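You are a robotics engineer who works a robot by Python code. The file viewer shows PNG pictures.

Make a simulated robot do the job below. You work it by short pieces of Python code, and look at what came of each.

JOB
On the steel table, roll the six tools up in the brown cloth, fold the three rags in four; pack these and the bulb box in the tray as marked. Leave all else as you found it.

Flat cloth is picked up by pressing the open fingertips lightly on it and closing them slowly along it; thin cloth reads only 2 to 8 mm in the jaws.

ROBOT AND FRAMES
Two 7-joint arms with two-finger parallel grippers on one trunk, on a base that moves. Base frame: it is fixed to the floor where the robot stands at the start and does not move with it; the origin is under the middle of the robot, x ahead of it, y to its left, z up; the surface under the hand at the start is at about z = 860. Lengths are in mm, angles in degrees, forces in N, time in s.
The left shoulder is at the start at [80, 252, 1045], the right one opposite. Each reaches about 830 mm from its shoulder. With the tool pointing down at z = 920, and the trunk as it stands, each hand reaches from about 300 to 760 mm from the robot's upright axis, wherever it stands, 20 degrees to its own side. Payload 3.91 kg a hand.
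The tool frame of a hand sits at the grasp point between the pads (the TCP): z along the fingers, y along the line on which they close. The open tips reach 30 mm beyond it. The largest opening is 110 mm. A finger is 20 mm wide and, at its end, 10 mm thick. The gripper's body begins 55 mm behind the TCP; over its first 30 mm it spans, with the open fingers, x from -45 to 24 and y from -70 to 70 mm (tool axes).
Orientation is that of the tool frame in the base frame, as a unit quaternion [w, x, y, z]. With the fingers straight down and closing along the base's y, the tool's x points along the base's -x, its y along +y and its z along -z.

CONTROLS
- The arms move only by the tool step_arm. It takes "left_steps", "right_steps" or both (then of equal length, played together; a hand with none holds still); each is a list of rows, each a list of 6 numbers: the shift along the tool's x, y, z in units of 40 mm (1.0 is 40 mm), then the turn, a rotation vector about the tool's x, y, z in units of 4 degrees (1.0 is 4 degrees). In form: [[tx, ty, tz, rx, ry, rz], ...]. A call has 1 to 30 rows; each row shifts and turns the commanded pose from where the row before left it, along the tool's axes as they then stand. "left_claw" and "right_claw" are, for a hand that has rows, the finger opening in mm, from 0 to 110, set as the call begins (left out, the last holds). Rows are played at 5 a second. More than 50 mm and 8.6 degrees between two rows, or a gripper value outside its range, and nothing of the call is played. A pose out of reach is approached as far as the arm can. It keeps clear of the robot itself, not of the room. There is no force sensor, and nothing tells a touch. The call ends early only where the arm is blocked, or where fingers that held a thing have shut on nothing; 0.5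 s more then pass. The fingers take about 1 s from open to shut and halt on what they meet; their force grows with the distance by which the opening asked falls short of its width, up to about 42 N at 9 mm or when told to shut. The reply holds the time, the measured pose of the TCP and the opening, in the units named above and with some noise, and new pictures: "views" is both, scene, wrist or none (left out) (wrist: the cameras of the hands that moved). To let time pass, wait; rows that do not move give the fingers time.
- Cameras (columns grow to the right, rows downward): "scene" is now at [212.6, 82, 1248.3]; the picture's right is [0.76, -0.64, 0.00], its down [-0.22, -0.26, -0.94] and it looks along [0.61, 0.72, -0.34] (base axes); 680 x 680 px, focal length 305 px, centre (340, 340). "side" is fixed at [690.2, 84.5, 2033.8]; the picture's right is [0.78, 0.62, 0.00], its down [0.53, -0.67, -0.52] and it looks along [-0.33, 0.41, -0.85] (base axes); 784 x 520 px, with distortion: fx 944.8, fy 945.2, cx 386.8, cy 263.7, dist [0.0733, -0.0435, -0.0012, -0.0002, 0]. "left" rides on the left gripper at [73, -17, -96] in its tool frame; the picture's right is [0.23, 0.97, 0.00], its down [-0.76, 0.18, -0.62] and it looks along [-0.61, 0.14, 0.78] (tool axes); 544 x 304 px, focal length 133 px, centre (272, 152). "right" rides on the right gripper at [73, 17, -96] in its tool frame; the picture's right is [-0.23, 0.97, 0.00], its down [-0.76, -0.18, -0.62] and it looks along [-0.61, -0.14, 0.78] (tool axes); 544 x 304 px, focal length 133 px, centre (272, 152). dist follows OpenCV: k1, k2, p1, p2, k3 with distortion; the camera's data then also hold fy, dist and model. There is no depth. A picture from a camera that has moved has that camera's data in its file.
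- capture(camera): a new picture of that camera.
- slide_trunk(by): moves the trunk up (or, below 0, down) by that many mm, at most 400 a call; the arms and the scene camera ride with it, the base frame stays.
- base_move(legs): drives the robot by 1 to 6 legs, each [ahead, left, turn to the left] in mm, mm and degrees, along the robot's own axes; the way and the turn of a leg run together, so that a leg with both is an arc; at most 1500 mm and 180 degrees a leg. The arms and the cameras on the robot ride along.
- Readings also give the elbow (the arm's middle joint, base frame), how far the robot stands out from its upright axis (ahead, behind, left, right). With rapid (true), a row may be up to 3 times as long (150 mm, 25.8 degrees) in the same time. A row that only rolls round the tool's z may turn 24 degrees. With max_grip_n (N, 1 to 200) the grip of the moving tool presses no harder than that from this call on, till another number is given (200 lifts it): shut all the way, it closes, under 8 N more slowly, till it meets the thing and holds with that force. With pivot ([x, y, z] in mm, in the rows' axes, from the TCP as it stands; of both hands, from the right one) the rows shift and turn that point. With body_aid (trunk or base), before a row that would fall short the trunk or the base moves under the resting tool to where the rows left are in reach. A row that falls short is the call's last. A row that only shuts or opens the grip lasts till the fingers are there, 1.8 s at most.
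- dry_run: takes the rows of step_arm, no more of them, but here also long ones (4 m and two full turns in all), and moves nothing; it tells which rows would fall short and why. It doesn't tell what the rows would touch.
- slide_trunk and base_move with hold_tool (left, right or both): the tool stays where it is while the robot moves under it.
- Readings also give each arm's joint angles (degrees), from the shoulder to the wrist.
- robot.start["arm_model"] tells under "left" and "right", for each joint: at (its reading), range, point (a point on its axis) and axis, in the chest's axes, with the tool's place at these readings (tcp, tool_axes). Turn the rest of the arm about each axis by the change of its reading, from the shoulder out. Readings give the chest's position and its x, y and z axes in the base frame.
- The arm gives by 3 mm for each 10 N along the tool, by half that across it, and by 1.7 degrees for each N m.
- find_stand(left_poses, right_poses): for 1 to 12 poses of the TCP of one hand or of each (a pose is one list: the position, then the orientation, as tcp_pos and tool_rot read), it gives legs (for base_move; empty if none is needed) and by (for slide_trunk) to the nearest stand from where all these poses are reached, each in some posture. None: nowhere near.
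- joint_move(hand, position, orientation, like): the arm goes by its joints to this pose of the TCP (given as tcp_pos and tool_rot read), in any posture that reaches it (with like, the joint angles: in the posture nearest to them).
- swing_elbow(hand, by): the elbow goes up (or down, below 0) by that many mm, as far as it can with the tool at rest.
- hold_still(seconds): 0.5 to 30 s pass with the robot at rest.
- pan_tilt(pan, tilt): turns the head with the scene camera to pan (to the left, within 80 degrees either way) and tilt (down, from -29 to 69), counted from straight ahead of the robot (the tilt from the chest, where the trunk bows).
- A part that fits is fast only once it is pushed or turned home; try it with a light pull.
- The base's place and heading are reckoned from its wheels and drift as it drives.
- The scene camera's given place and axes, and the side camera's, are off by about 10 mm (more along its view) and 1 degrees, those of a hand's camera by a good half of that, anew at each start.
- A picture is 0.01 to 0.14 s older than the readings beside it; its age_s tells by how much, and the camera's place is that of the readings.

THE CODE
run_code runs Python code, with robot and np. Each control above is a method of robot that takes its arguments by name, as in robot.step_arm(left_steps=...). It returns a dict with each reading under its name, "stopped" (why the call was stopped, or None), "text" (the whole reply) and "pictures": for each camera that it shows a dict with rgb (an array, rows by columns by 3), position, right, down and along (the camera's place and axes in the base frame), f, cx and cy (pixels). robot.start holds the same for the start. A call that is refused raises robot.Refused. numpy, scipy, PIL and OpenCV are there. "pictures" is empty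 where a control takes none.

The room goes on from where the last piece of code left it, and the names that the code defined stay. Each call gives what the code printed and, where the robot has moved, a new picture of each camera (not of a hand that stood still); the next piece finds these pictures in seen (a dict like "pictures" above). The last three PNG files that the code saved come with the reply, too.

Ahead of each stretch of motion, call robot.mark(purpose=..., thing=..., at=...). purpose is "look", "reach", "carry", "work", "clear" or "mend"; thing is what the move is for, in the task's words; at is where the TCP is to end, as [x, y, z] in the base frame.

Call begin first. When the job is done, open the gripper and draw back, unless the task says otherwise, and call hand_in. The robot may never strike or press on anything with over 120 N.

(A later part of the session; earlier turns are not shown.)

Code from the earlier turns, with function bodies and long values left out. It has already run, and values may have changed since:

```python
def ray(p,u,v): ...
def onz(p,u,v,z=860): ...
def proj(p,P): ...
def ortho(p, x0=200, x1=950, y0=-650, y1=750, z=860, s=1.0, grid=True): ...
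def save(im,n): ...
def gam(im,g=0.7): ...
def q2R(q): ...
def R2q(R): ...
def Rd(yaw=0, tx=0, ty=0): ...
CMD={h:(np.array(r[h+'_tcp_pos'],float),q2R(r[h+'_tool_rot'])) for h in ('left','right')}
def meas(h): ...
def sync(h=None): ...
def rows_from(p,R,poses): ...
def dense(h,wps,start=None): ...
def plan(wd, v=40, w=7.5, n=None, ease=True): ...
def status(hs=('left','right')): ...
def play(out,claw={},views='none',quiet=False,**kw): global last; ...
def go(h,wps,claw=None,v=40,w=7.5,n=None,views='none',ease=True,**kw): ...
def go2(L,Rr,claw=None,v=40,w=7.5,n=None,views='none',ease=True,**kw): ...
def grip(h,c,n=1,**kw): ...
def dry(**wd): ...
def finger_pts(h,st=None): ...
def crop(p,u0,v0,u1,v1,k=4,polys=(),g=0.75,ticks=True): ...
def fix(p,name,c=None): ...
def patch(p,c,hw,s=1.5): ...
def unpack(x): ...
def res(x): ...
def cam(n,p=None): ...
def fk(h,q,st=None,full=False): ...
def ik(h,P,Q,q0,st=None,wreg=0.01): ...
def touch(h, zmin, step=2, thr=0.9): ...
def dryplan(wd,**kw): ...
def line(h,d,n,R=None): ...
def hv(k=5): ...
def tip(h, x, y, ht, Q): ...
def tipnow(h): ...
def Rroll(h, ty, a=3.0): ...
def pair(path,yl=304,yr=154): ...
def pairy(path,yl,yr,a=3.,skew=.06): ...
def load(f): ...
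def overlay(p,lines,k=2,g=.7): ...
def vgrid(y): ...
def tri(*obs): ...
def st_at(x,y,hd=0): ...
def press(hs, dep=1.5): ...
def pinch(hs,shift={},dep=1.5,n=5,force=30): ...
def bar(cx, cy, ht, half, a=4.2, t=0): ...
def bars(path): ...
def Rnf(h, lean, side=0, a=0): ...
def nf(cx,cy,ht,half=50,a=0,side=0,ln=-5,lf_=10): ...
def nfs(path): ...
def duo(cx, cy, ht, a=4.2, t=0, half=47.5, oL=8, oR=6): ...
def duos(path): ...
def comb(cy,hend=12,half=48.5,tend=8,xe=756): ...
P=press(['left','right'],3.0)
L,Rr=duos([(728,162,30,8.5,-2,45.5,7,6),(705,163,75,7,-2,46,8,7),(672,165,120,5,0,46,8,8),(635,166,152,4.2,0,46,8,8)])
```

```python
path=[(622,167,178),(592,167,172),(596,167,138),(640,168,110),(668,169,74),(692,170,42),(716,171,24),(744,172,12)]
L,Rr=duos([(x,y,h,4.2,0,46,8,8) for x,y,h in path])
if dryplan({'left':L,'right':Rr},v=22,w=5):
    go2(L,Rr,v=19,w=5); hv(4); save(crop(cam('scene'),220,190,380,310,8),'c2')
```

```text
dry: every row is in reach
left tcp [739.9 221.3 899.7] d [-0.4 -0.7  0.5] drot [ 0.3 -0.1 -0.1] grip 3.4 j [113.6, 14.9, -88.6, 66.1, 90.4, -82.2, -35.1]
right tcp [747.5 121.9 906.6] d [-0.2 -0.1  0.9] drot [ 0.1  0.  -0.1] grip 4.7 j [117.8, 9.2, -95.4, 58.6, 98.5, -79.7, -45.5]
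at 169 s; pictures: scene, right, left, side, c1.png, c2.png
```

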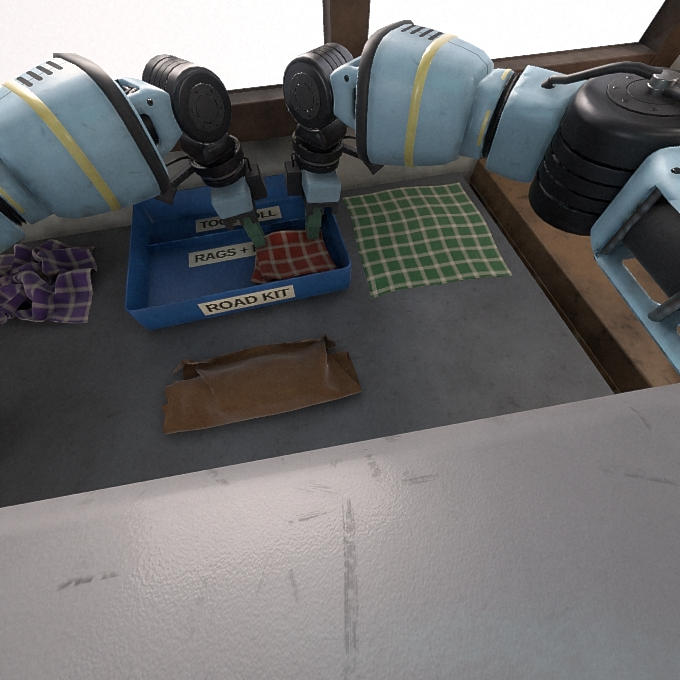

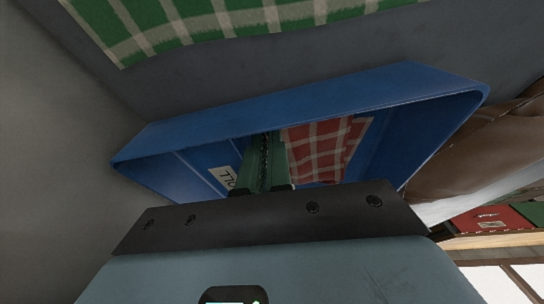

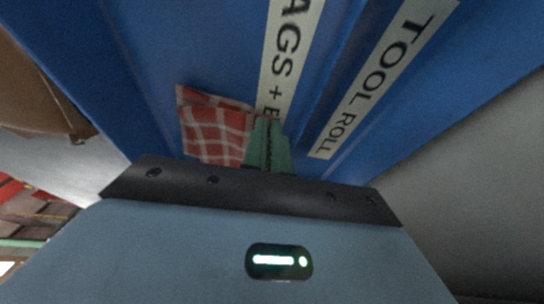

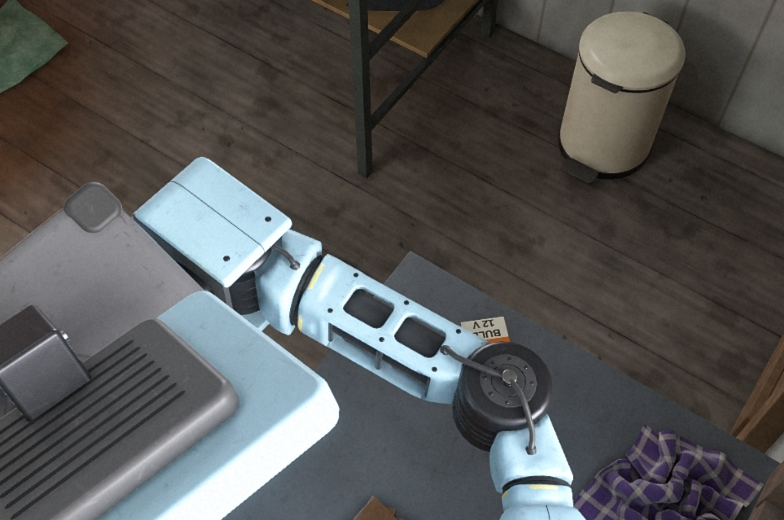

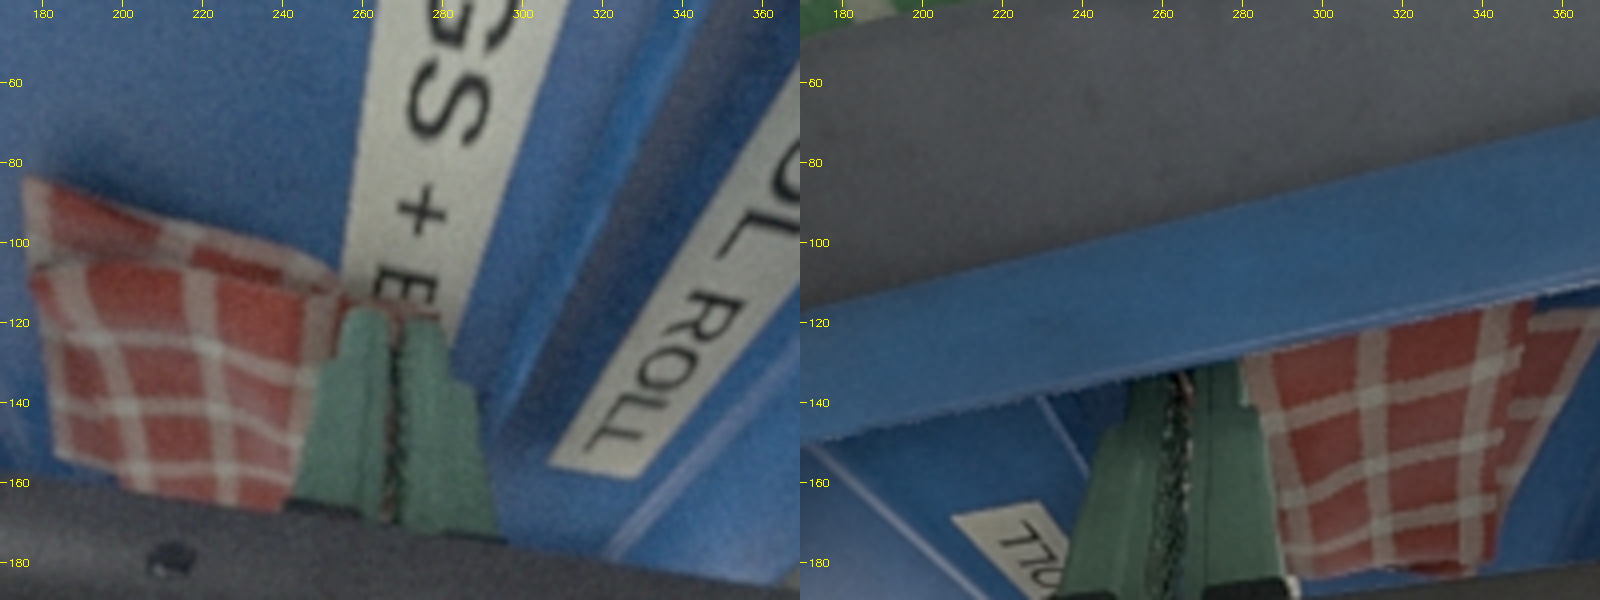

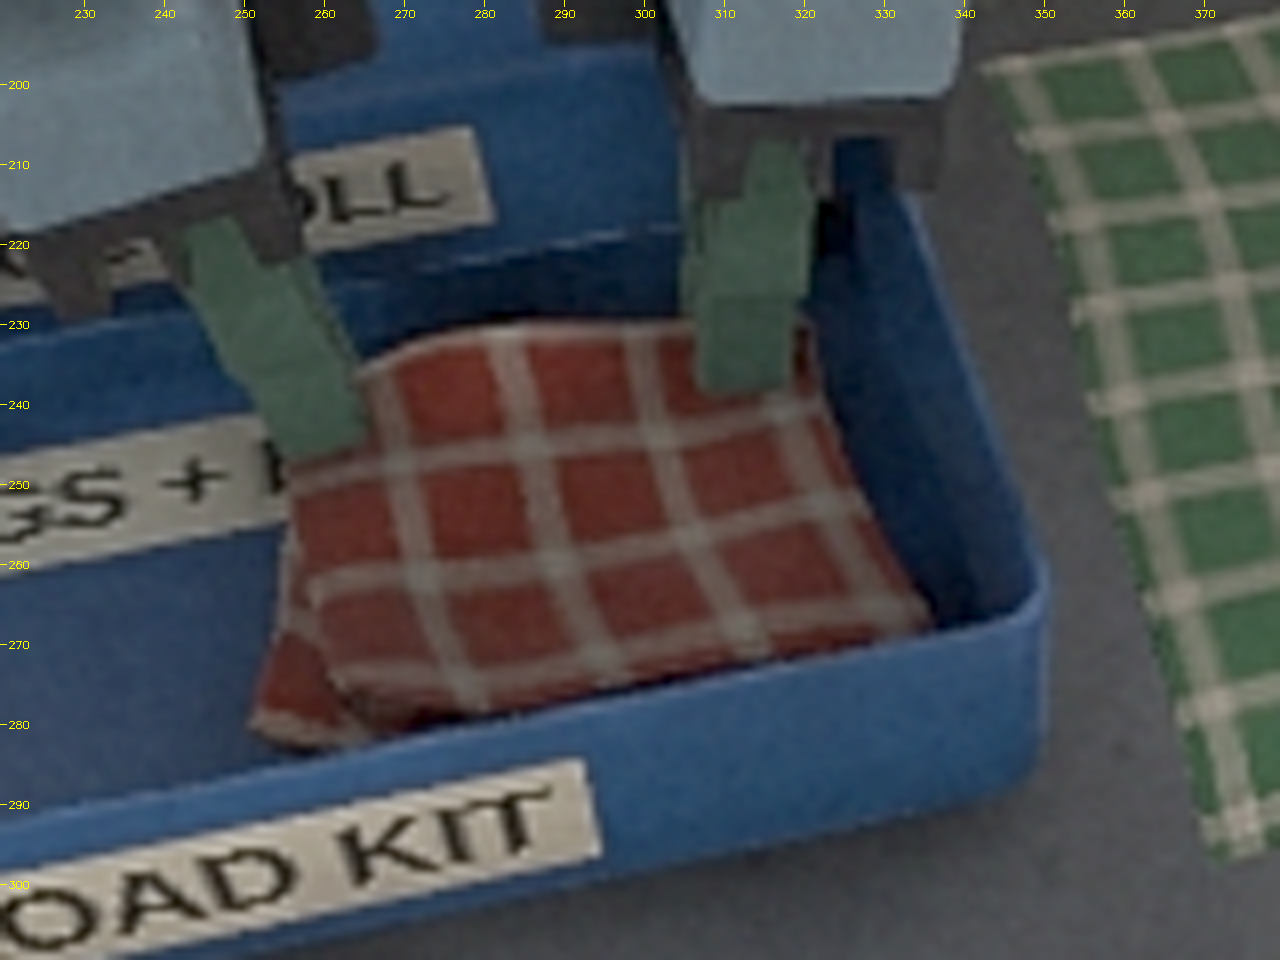

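```python
robot.mark(purpose="clear", thing="red rag in the tray", at=[735,172,960])
pl,ql=CMD['left']; pr,qr_=CMD['right']
play({'left':[(np.r_[pl[:2],891.0],ql)],'right':[(np.r_[pr[:2],902.0],qr_)]})
grip(['left','right'],42,n=3,max_grip_n=200)
L,Rr=duos([(742,172,32,4.2,-3,47,8,8),(725,165,70,4.2,-5,58,8,8),(690,150,100,4.2,0,85,5,5)])
go2(L,Rr,v=25,w=5); hv(4); save(crop(cam('scene'),220,190,380,310,8),'c2')
```

```text
left tcp [740.5 221.  893.5] d [ 0.2 -1.   2.5] drot [ 0.2 -0.2 -0.1] grip 3.4 j [113.0, 14.7, -88.6, 65.7, 89.8, -81.6, -35.4]
right tcp [748.2 121.9 904. ] d [ 0.5 -0.1  2. ] drot [ 0.1  0.  -0.1] grip 4.7 j [117.5, 9.1, -95.4, 58.2, 98.3, -79.4, -45.7]
left tcp [740.5 222.2 892.1] d [0.2 0.2 1.1] drot [ 0.2 -0.2  0. ] grip 42.2 j [112.9, 14.9, -88.6, 65.9, 89.8, -81.5, -35.4]
right tcp [748.3 121.7 903.6] d [ 0.6 -0.3  1.6] drot [ 0.2 -0.  -0.1] grip 41.6 j [117.5, 9.1, -95.4, 58.3, 98.3, -79.4, -45.6]
left tcp [683.5 237.4 987.5] d [-0.1  0.   0.1] drot [-0.1 -0.1  0. ] grip 42.4 j [121.7, 22.4, -86.1, 84.2, 94.9, -90.9, -23.7]
right tcp [696.5  62.8 993.7] d [ 0.1  0.2 -0.2] drot [-0.  -0.3 -0.2] grip 41.7 j [127.3, 23.3, -93.6, 81.2, 101.1, -87.3, -36.1]
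at 172 s; pictures: scene, right, left, side, c1.png, c2.png
```

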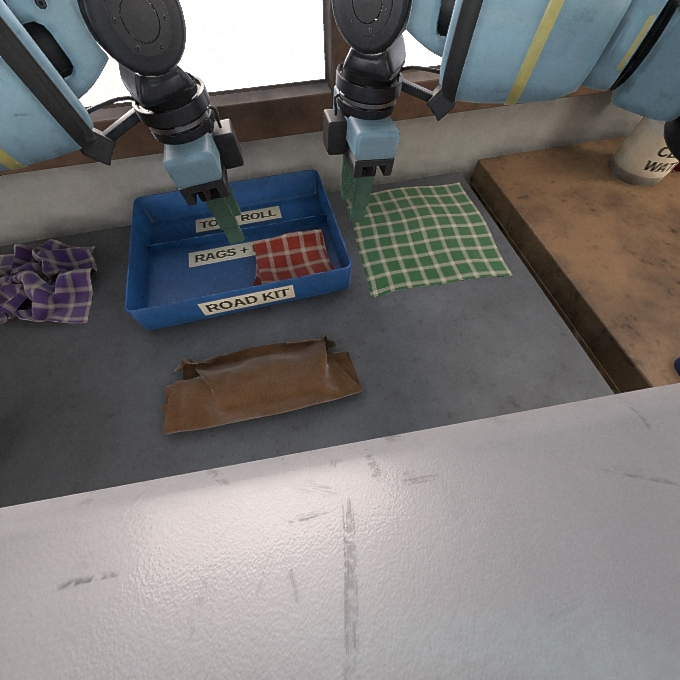

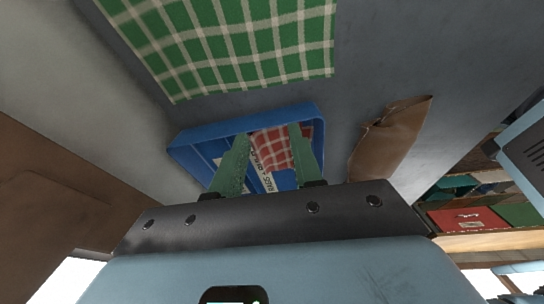

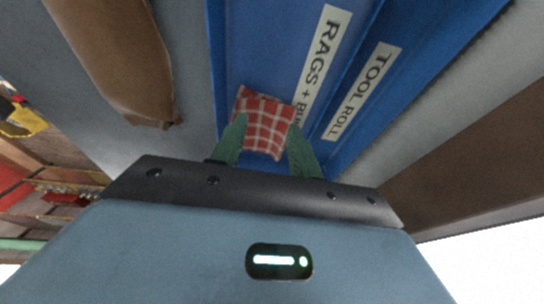

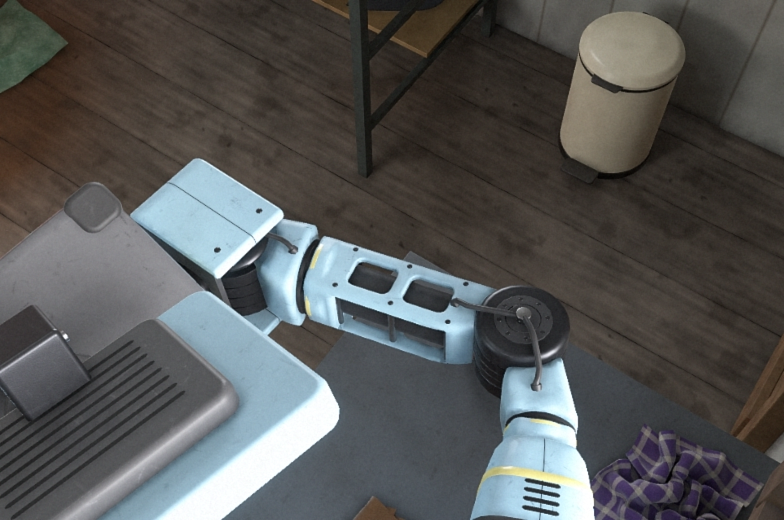

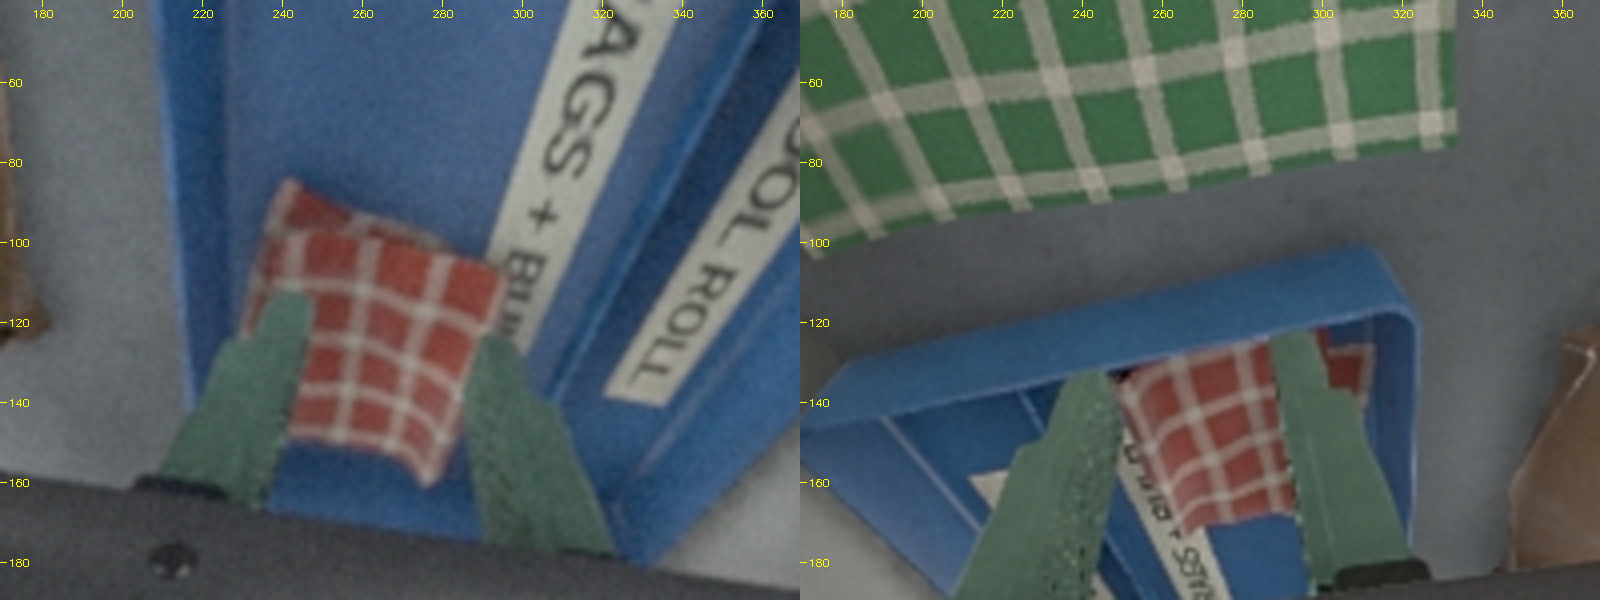

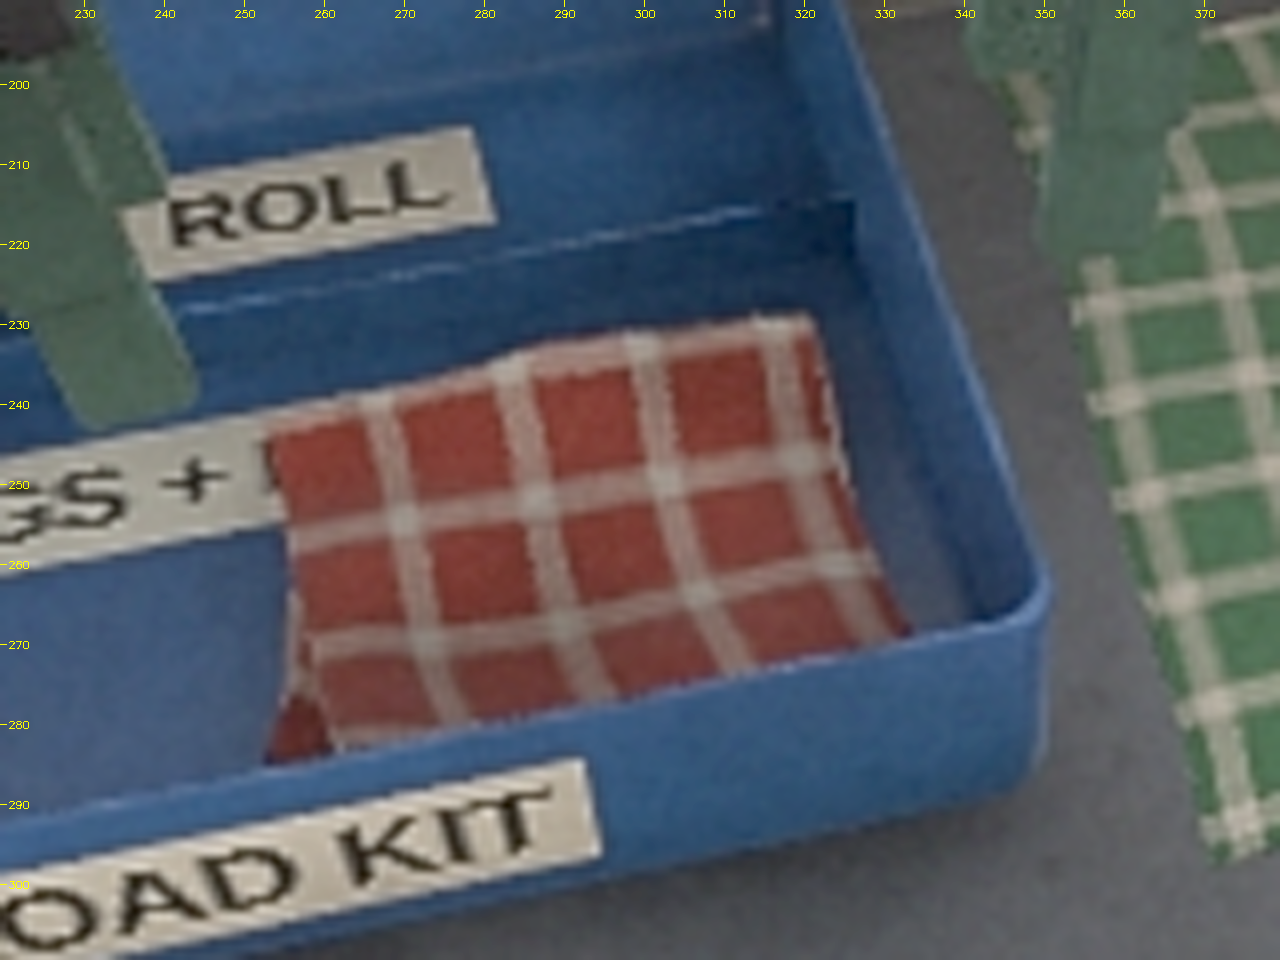

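```python
def avg(n,k=5):
    ps=[cam(n) for _ in range(k)]; p=ps[-1]; p['rgb']=np.mean([q['rgb'].astype(float) for q in ps],0).astype(np.uint8); return p
sc=avg('scene'); lf=avg('left'); rt=avg('right')
save(np.hstack([gam(ortho(sc,600,790,70,270,872,3),.6),gam(ortho(lf,600,790,70,270,866,3),.6),gam(ortho(rt,600,790,70,270,876,3),.6)]),'o1')
```

```text
at 172 s; pictures: o1.png
```

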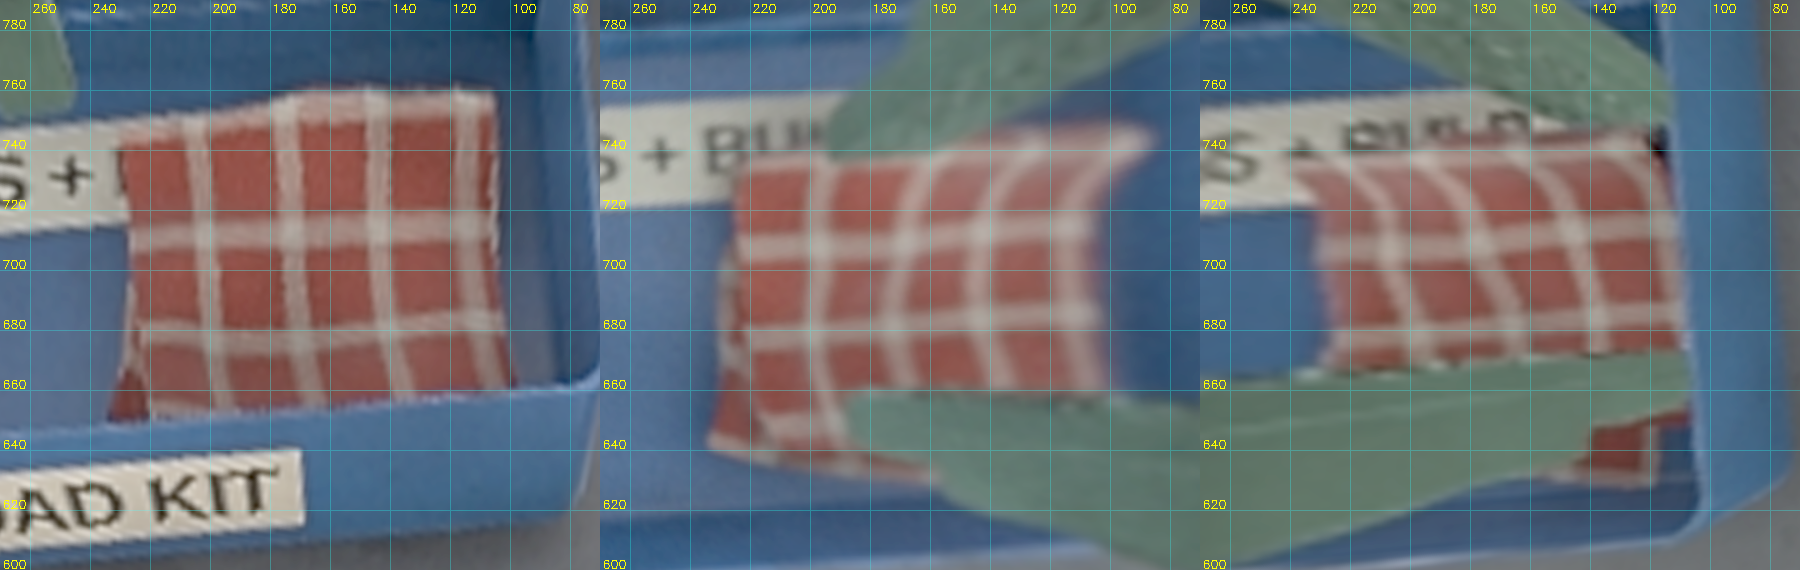

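```python
robot.mark(purpose="reach", thing="green rag, middle line", at=[730,-81,890])
last=robot.base_move(legs=[[0,-112,0]]); print(last['robot x, y, heading'],last.get('cut short')); sync()
sc=cam('scene'); save(gam(ortho(sc,580,880,-240,90,862,3)),'o1')
```

```text
[127.5, 44.3, 0.1] None
at 174 s; pictures: scene, right, left, side, o1.png
```

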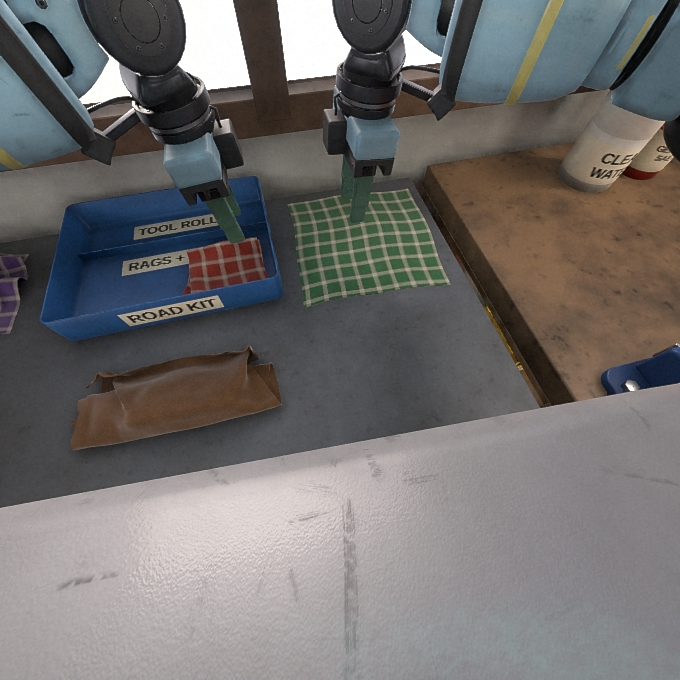

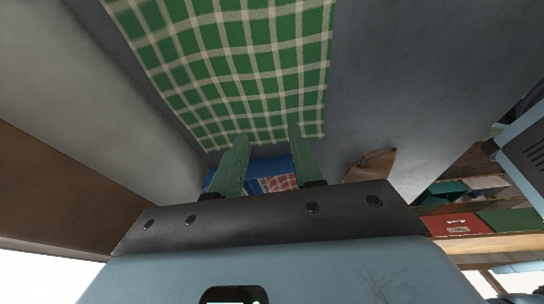

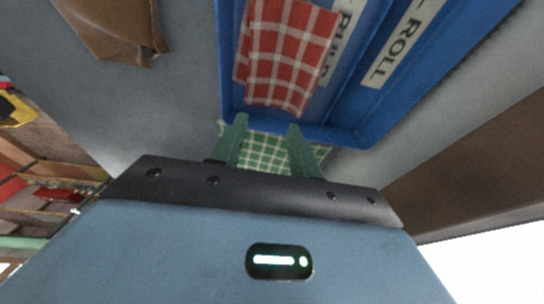

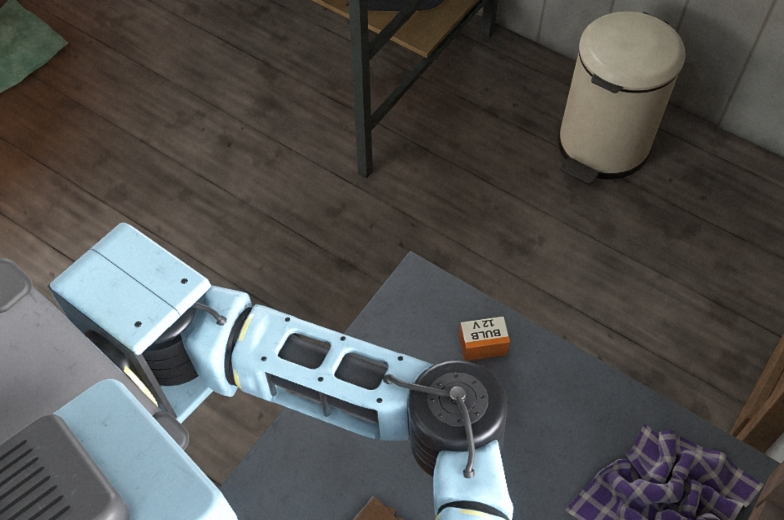

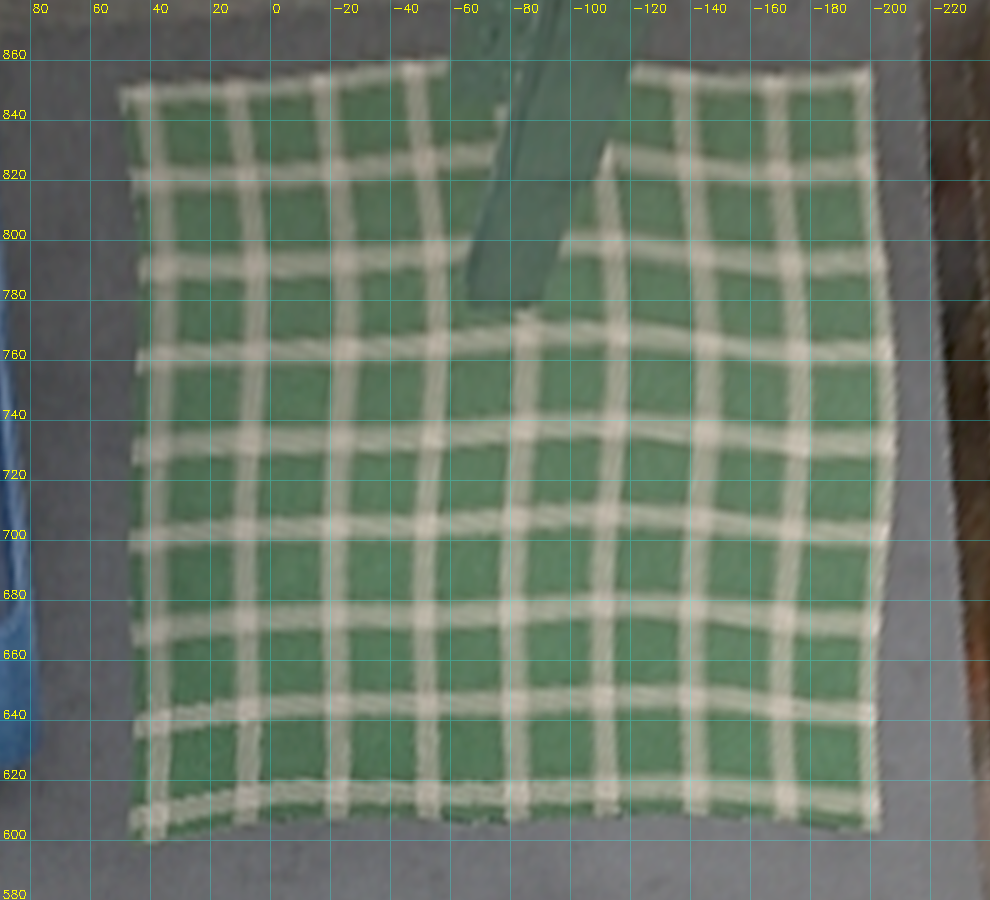

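```python
lf=avg('left'); save(np.hstack([gam(ortho(lf,600,790,70,270,866,4),.6),crop(lf,210,0,370,152,5)]),'c2')
L=[tip('left',712,60,85,Rd(-88)),tip('left',727,33,45,Rd(-89)),tip('left',727,33,20,Rd(-89))]
Rr=[tip('right',715,-145,85,Rd(92)),tip('right',730,-195,45,Rd(90)),tip('right',730,-195,22,Rd(90))]
if dryplan({'left':L,'right':Rr},v=35):
    go2(L,Rr,claw=30,v=35); hv(4); rt=cam('right'); lf=cam('left')
    save(np.hstack([gam(ortho(lf,580,880,-100,80,858,2.4)),gam(ortho(rt,580,880,-270,-90,867,2.4))]),'o1')
```

```text
dry: every row is in reach
left tcp [726.5  31.6 907.2] d [-0.5 -1.4 -0.3] drot [0.2 0.2 0.1] grip 30.4 j [115.8, -0.8, -91.0, 54.0, 88.8, -88.2, -34.2]
right tcp [ 730.1 -196.2  915.8] d [ 0.1 -1.2 -0.2] drot [-0.  -0.2  0. ] grip 29.6 j [121.6, 35.9, -98.9, 77.8, 94.3, -83.9, -48.5]
at 176 s; pictures: scene, right, left, side, c2.png, c1.png, o1.png
```

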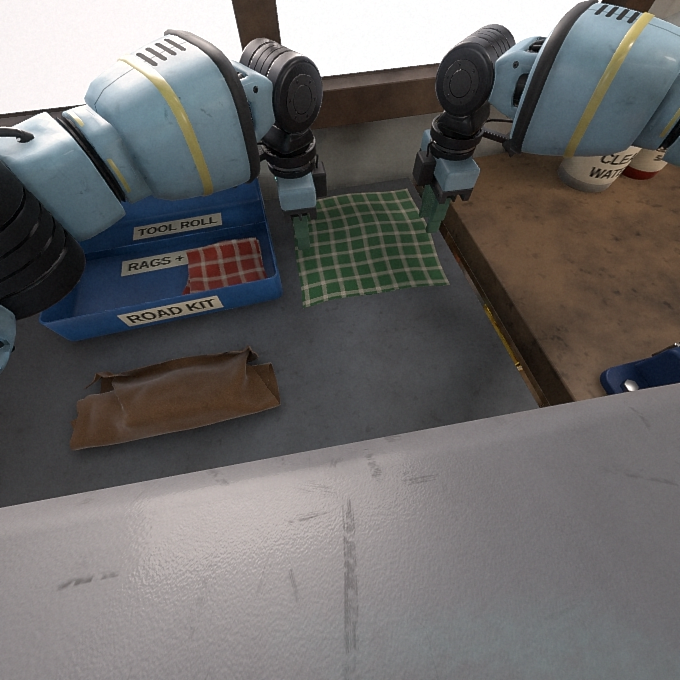

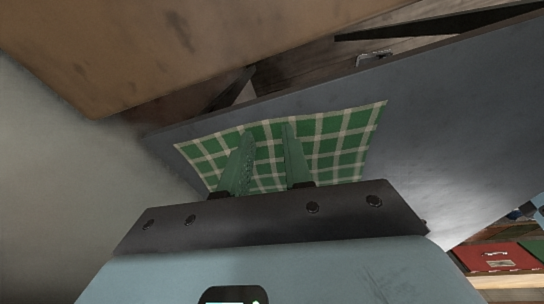

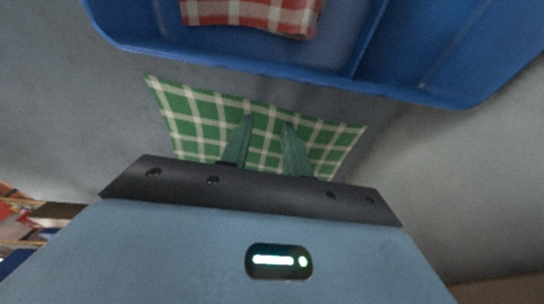

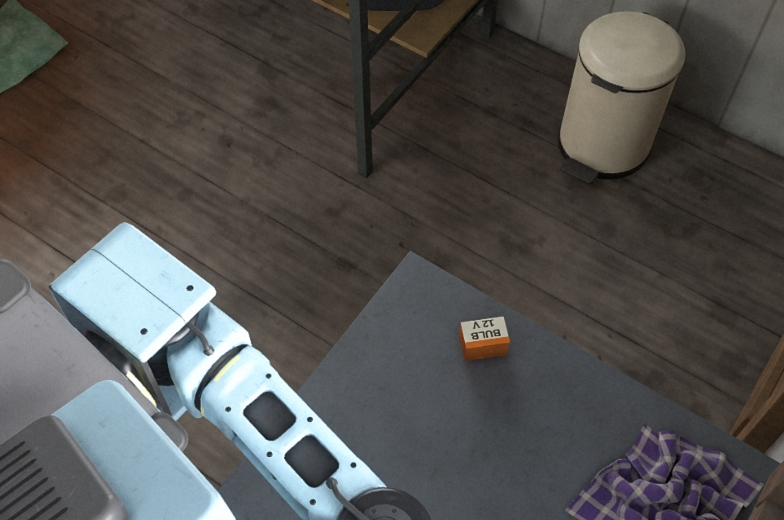

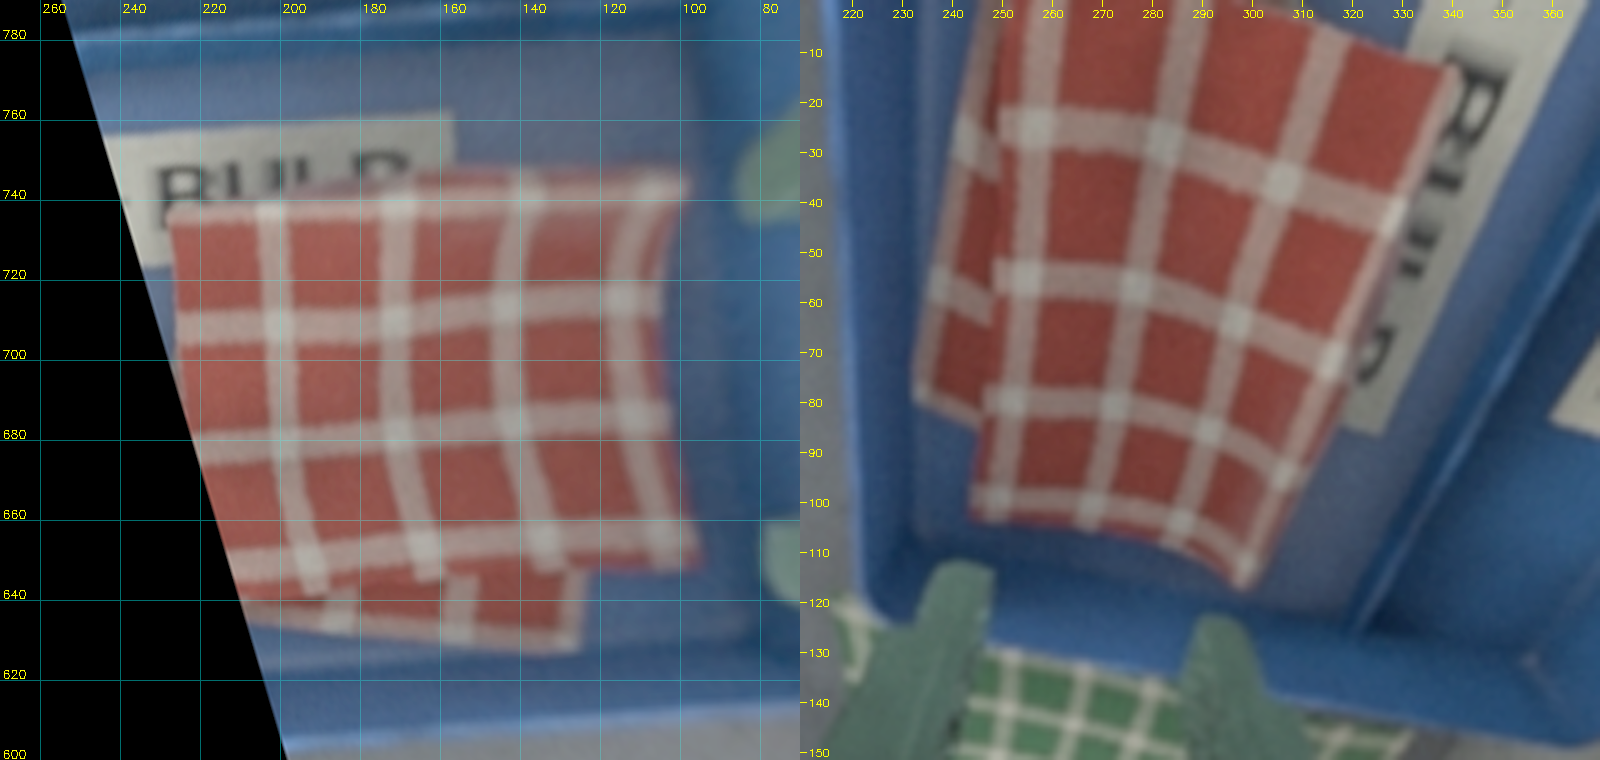

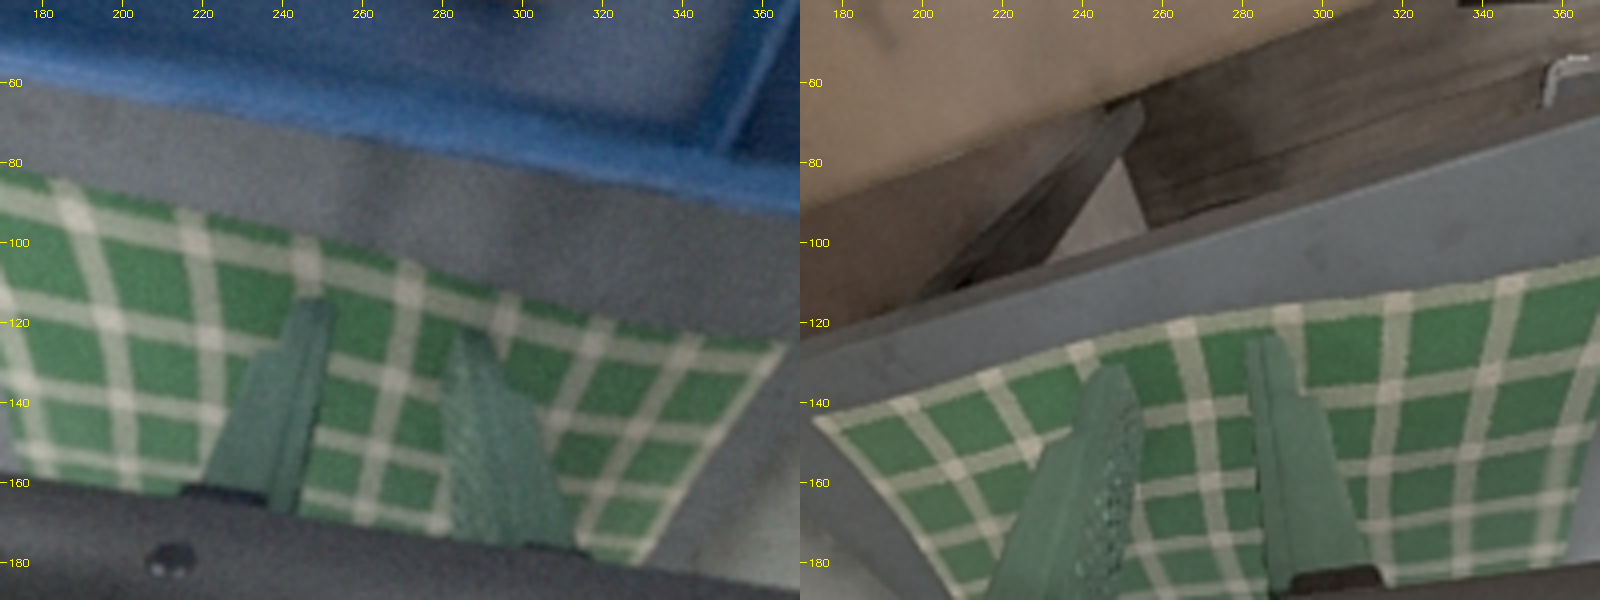

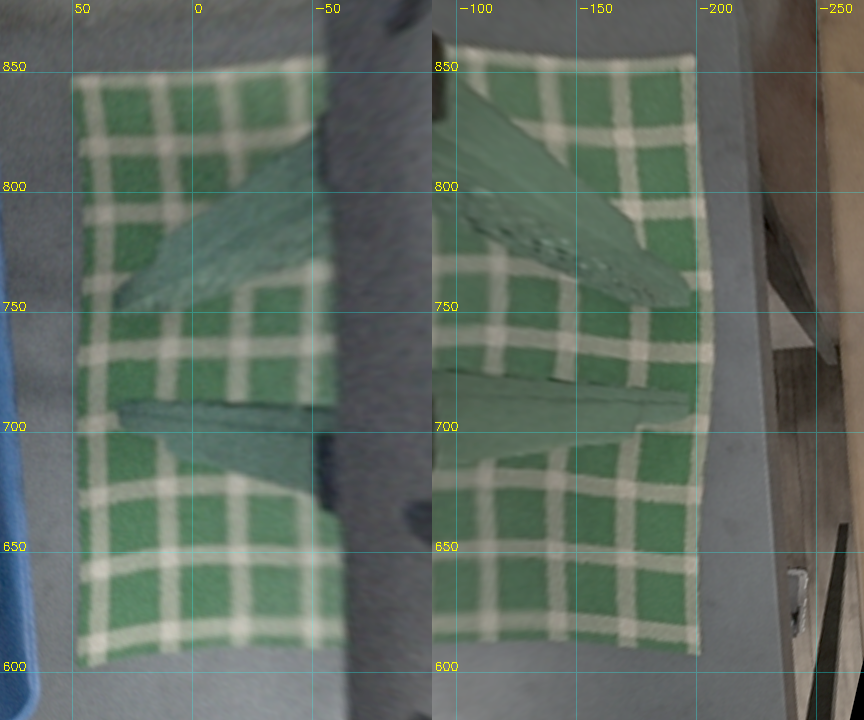

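```python
go2([tip('left',730,35.5,-1,Rd(-89))],[tip('right',730.5,-193,2.5,Rd(90))],n=3)
touch(['left','right'],878,thr=1.0,step=2)
robot.mark(purpose="work", thing="green rag: first fold", at=[570,-72,900])
pinch(['left','right'])
L,Rr=bars([(730,-79,40,114.5,0.3),(722,-79,105,115,0.5),(670,-80,142,115.3,1.5),(540,-82,142,115.3,3.5),(455,-84,138,115.3,4.2,4)])
if min(last['left_grip_width'],last['right_grip_width'])>1 and dryplan({'left':L,'right':Rr},v=28):
    go2(L,Rr,v=28); hv(4); save(crop(cam('scene'),280,200,580,460,4),'c2')
```

```text
left tcp [730.1  33.9 886.4] d [ 0.1 -1.6 -0.1] drot [0.3 0.2 0.1] grip 30.4 j [113.8, -1.1, -91.5, 52.4, 87.5, -86.6, -35.3]
right tcp [ 730.9 -193.7  896.7] d [ 0.4 -0.7  0.2] drot [ 0.1 -0.1  0. ] grip 29.6 j [119.6, 35.4, -99.1, 77.3, 93.1, -82.2, -48.3]
  z [('left', np.float64(884.5), np.float64(886.0)), ('right', np.float64(894.5), np.float64(896.4))]
left tcp [729.4  33.7 885.9] d [-0.6 -1.8  1.4] drot [ 0.  0. -0.] grip 2.3 j [113.6, -1.0, -91.3, 52.7, 87.3, -86.5, -35.4]
right tcp [ 730.5 -193.2  896.4] d [ 0.  -0.2  1.5] drot [-0.2  0.   0.2] grip 2.3 j [119.4, 35.2, -98.9, 77.1, 92.9, -82.5, -48.4]
dry: every row is in reach
left tcp [ 448.8   29.4 1026.1] d [ 0.2 -1.7  0.7] drot [-0.3 -0.4 -0.2] grip 2.3 j [127.5, 10.9, -81.3, 116.3, 106.4, -93.5, 20.8]
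right tcp [ 465.5 -199.3 1032.2] d [-0.  -0.5  0.3] drot [-0.  -0.1 -0.1] grip 2.3 j [138.5, 61.6, -91.3, 135.0, 112.4, -96.2, -19.5]
at 186 s; pictures: scene, right, left, side, c1.png, c2.png
```

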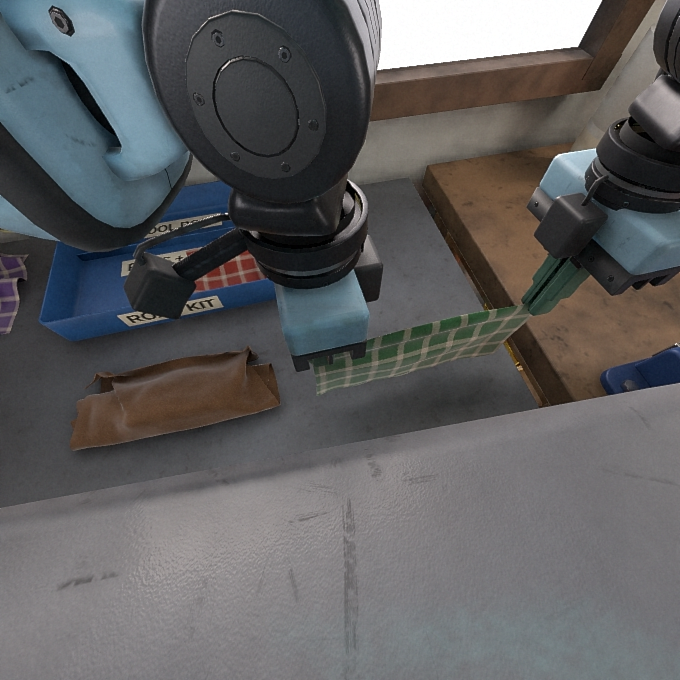

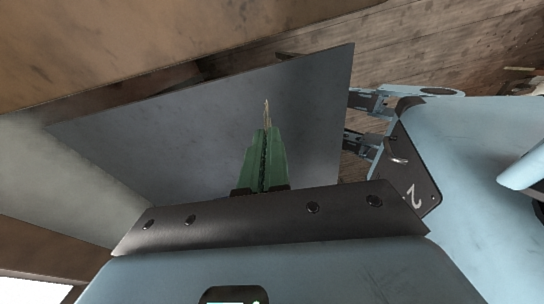

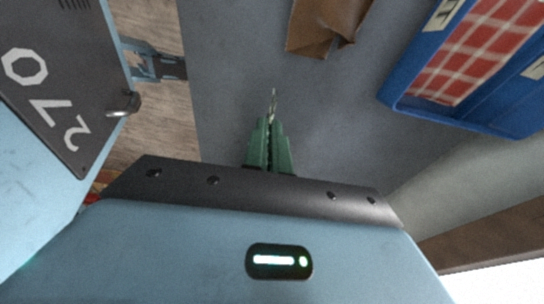

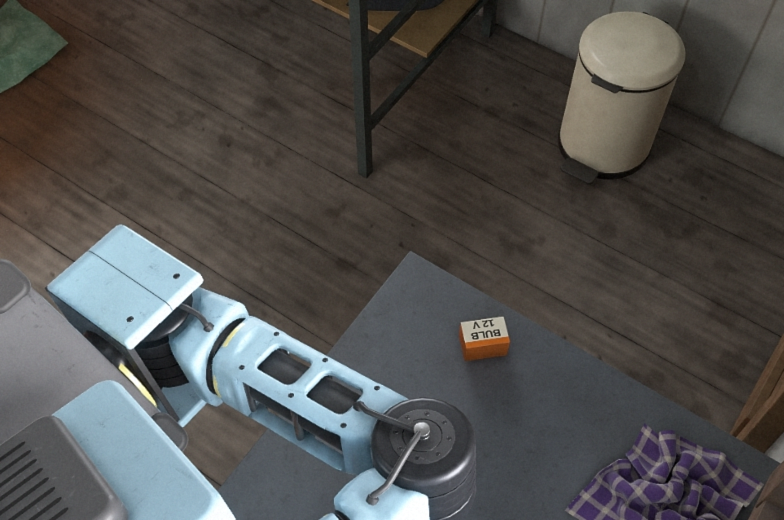

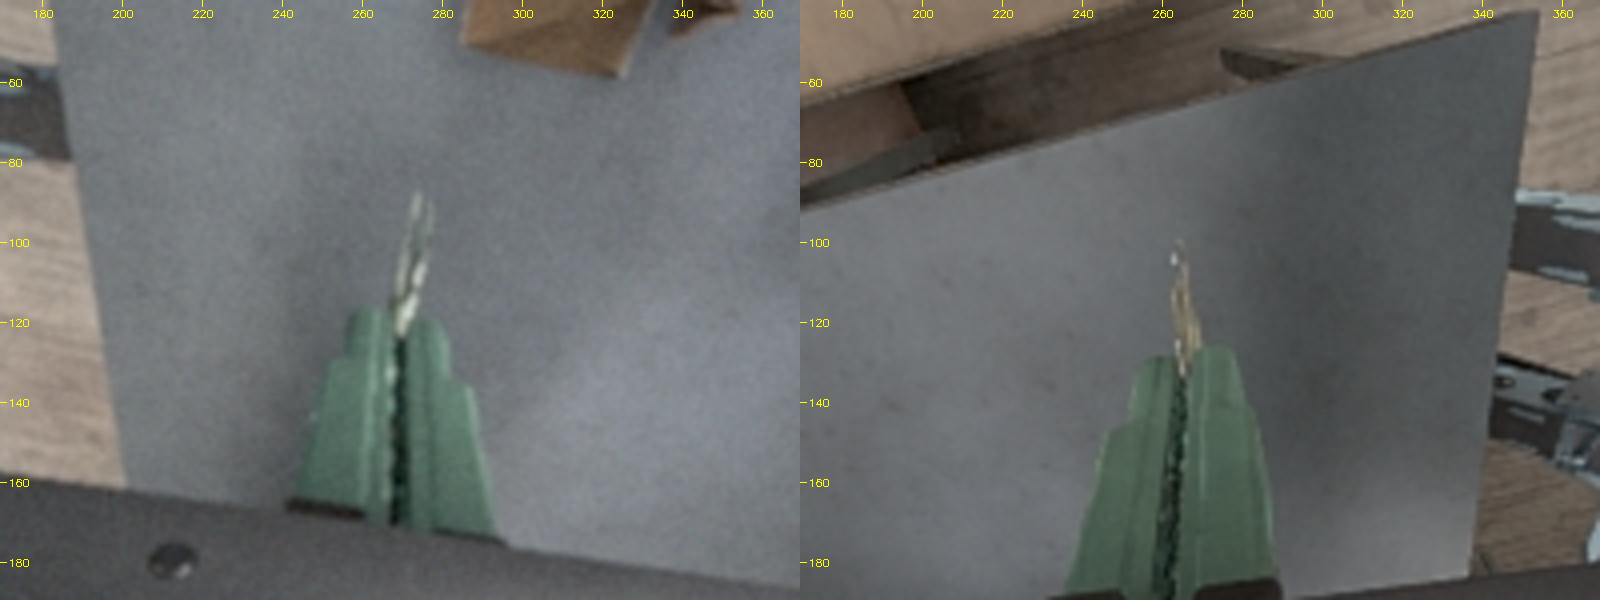

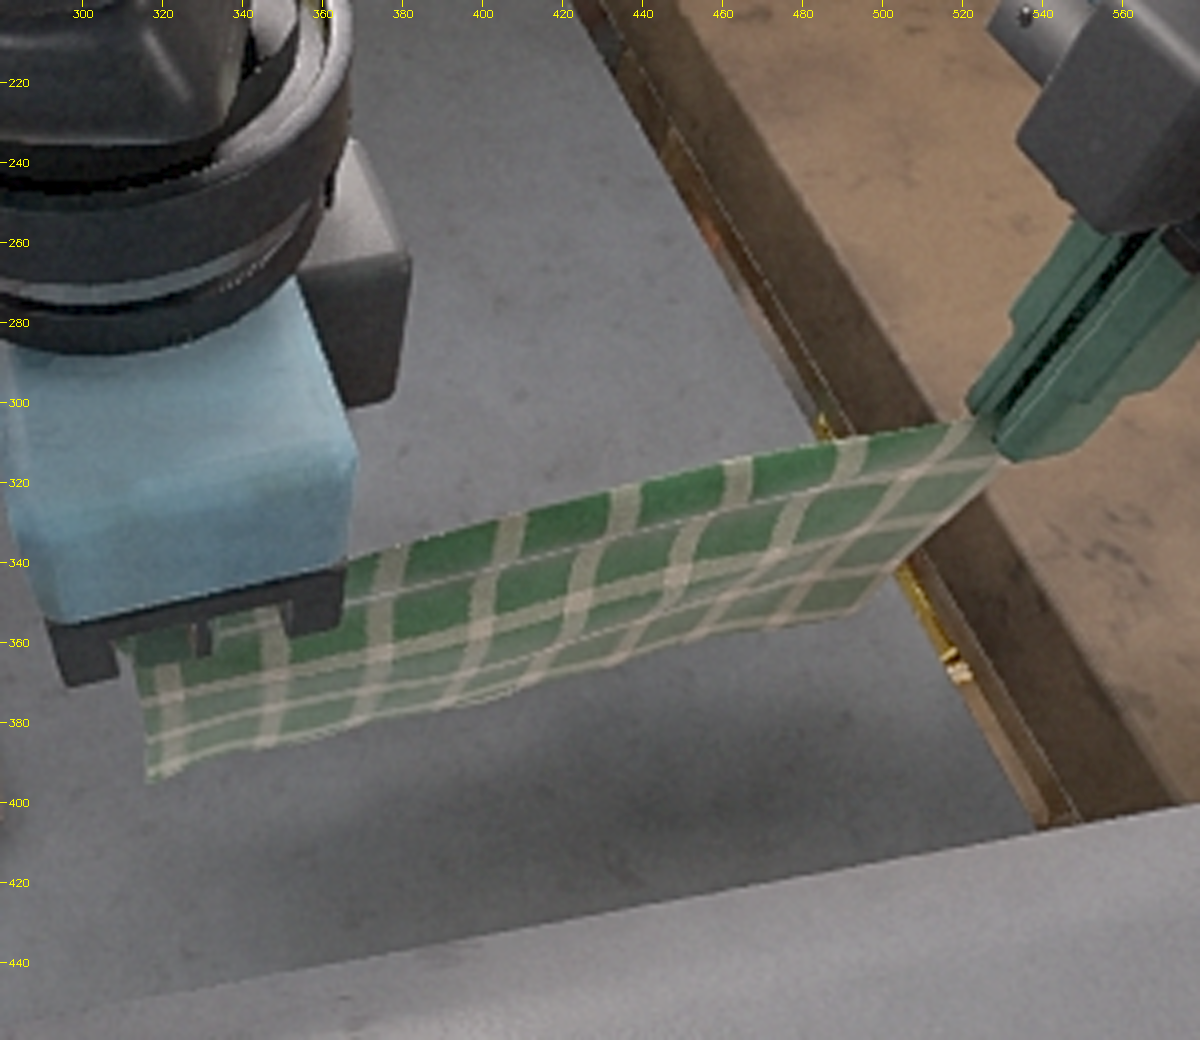

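```python
L2,R2=bars([(474,-82,112,115,4.2,10),(520,-78,72,115,4.2,24),(563,-74,32,115,4.2,36),(588,-72,10,115,4.2,42)])
L,Rr=bars([(591,-72,11,115,4.2,42),(608,-71,14,115,4.2,42),(620,-70,30,114.5,4.2,34),(618,-70,60,114.5,4.2,18)])
if dryplan({'left':L2,'right':R2},v=18,w=6):
    go2(L2,R2,v=18,w=6)
    robot.mark(purpose="clear", thing="green rag, first fold", at=[625,-70,950])
    go2(L,Rr,claw=12,v=14,w=6); hv(4); sc=cam('scene'); save(gam(ortho(sc,400,660,-250,110,863,3.2)),'o1')
```

```text
dry: every row is in reach
left tcp [598.9  43.1 890.1] d [-0.7 -1.1  0.3] drot [-0.2 -0.3  0.1] grip 2.3 j [107.1, 2.5, -87.1, 56.6, 115.9, -107.0, -27.5]
right tcp [ 616.  -185.7  896.8] d [-0.4 -0.5  0.5] drot [-0.  -0.2 -0.2] grip 2.3 j [119.3, 29.9, -107.6, 71.3, 121.2, -108.3, -53.0]
left tcp [618.8  43.7 946. ] d [-0.1 -1.2 -0. ] drot [-0.1 -0.   0.1] grip 12.3 j [117.0, 8.4, -87.7, 74.9, 105.5, -97.6, -18.0]
right tcp [ 636.  -185.1  952.5] d [ 0.4 -1.6 -0. ] drot [-0.  -0.1 -0.1] grip 12.3 j [130.9, 37.9, -107.6, 88.4, 113.0, -93.9, -46.5]
at 191 s; pictures: scene, right, left, side, c1.png, o1.png
```

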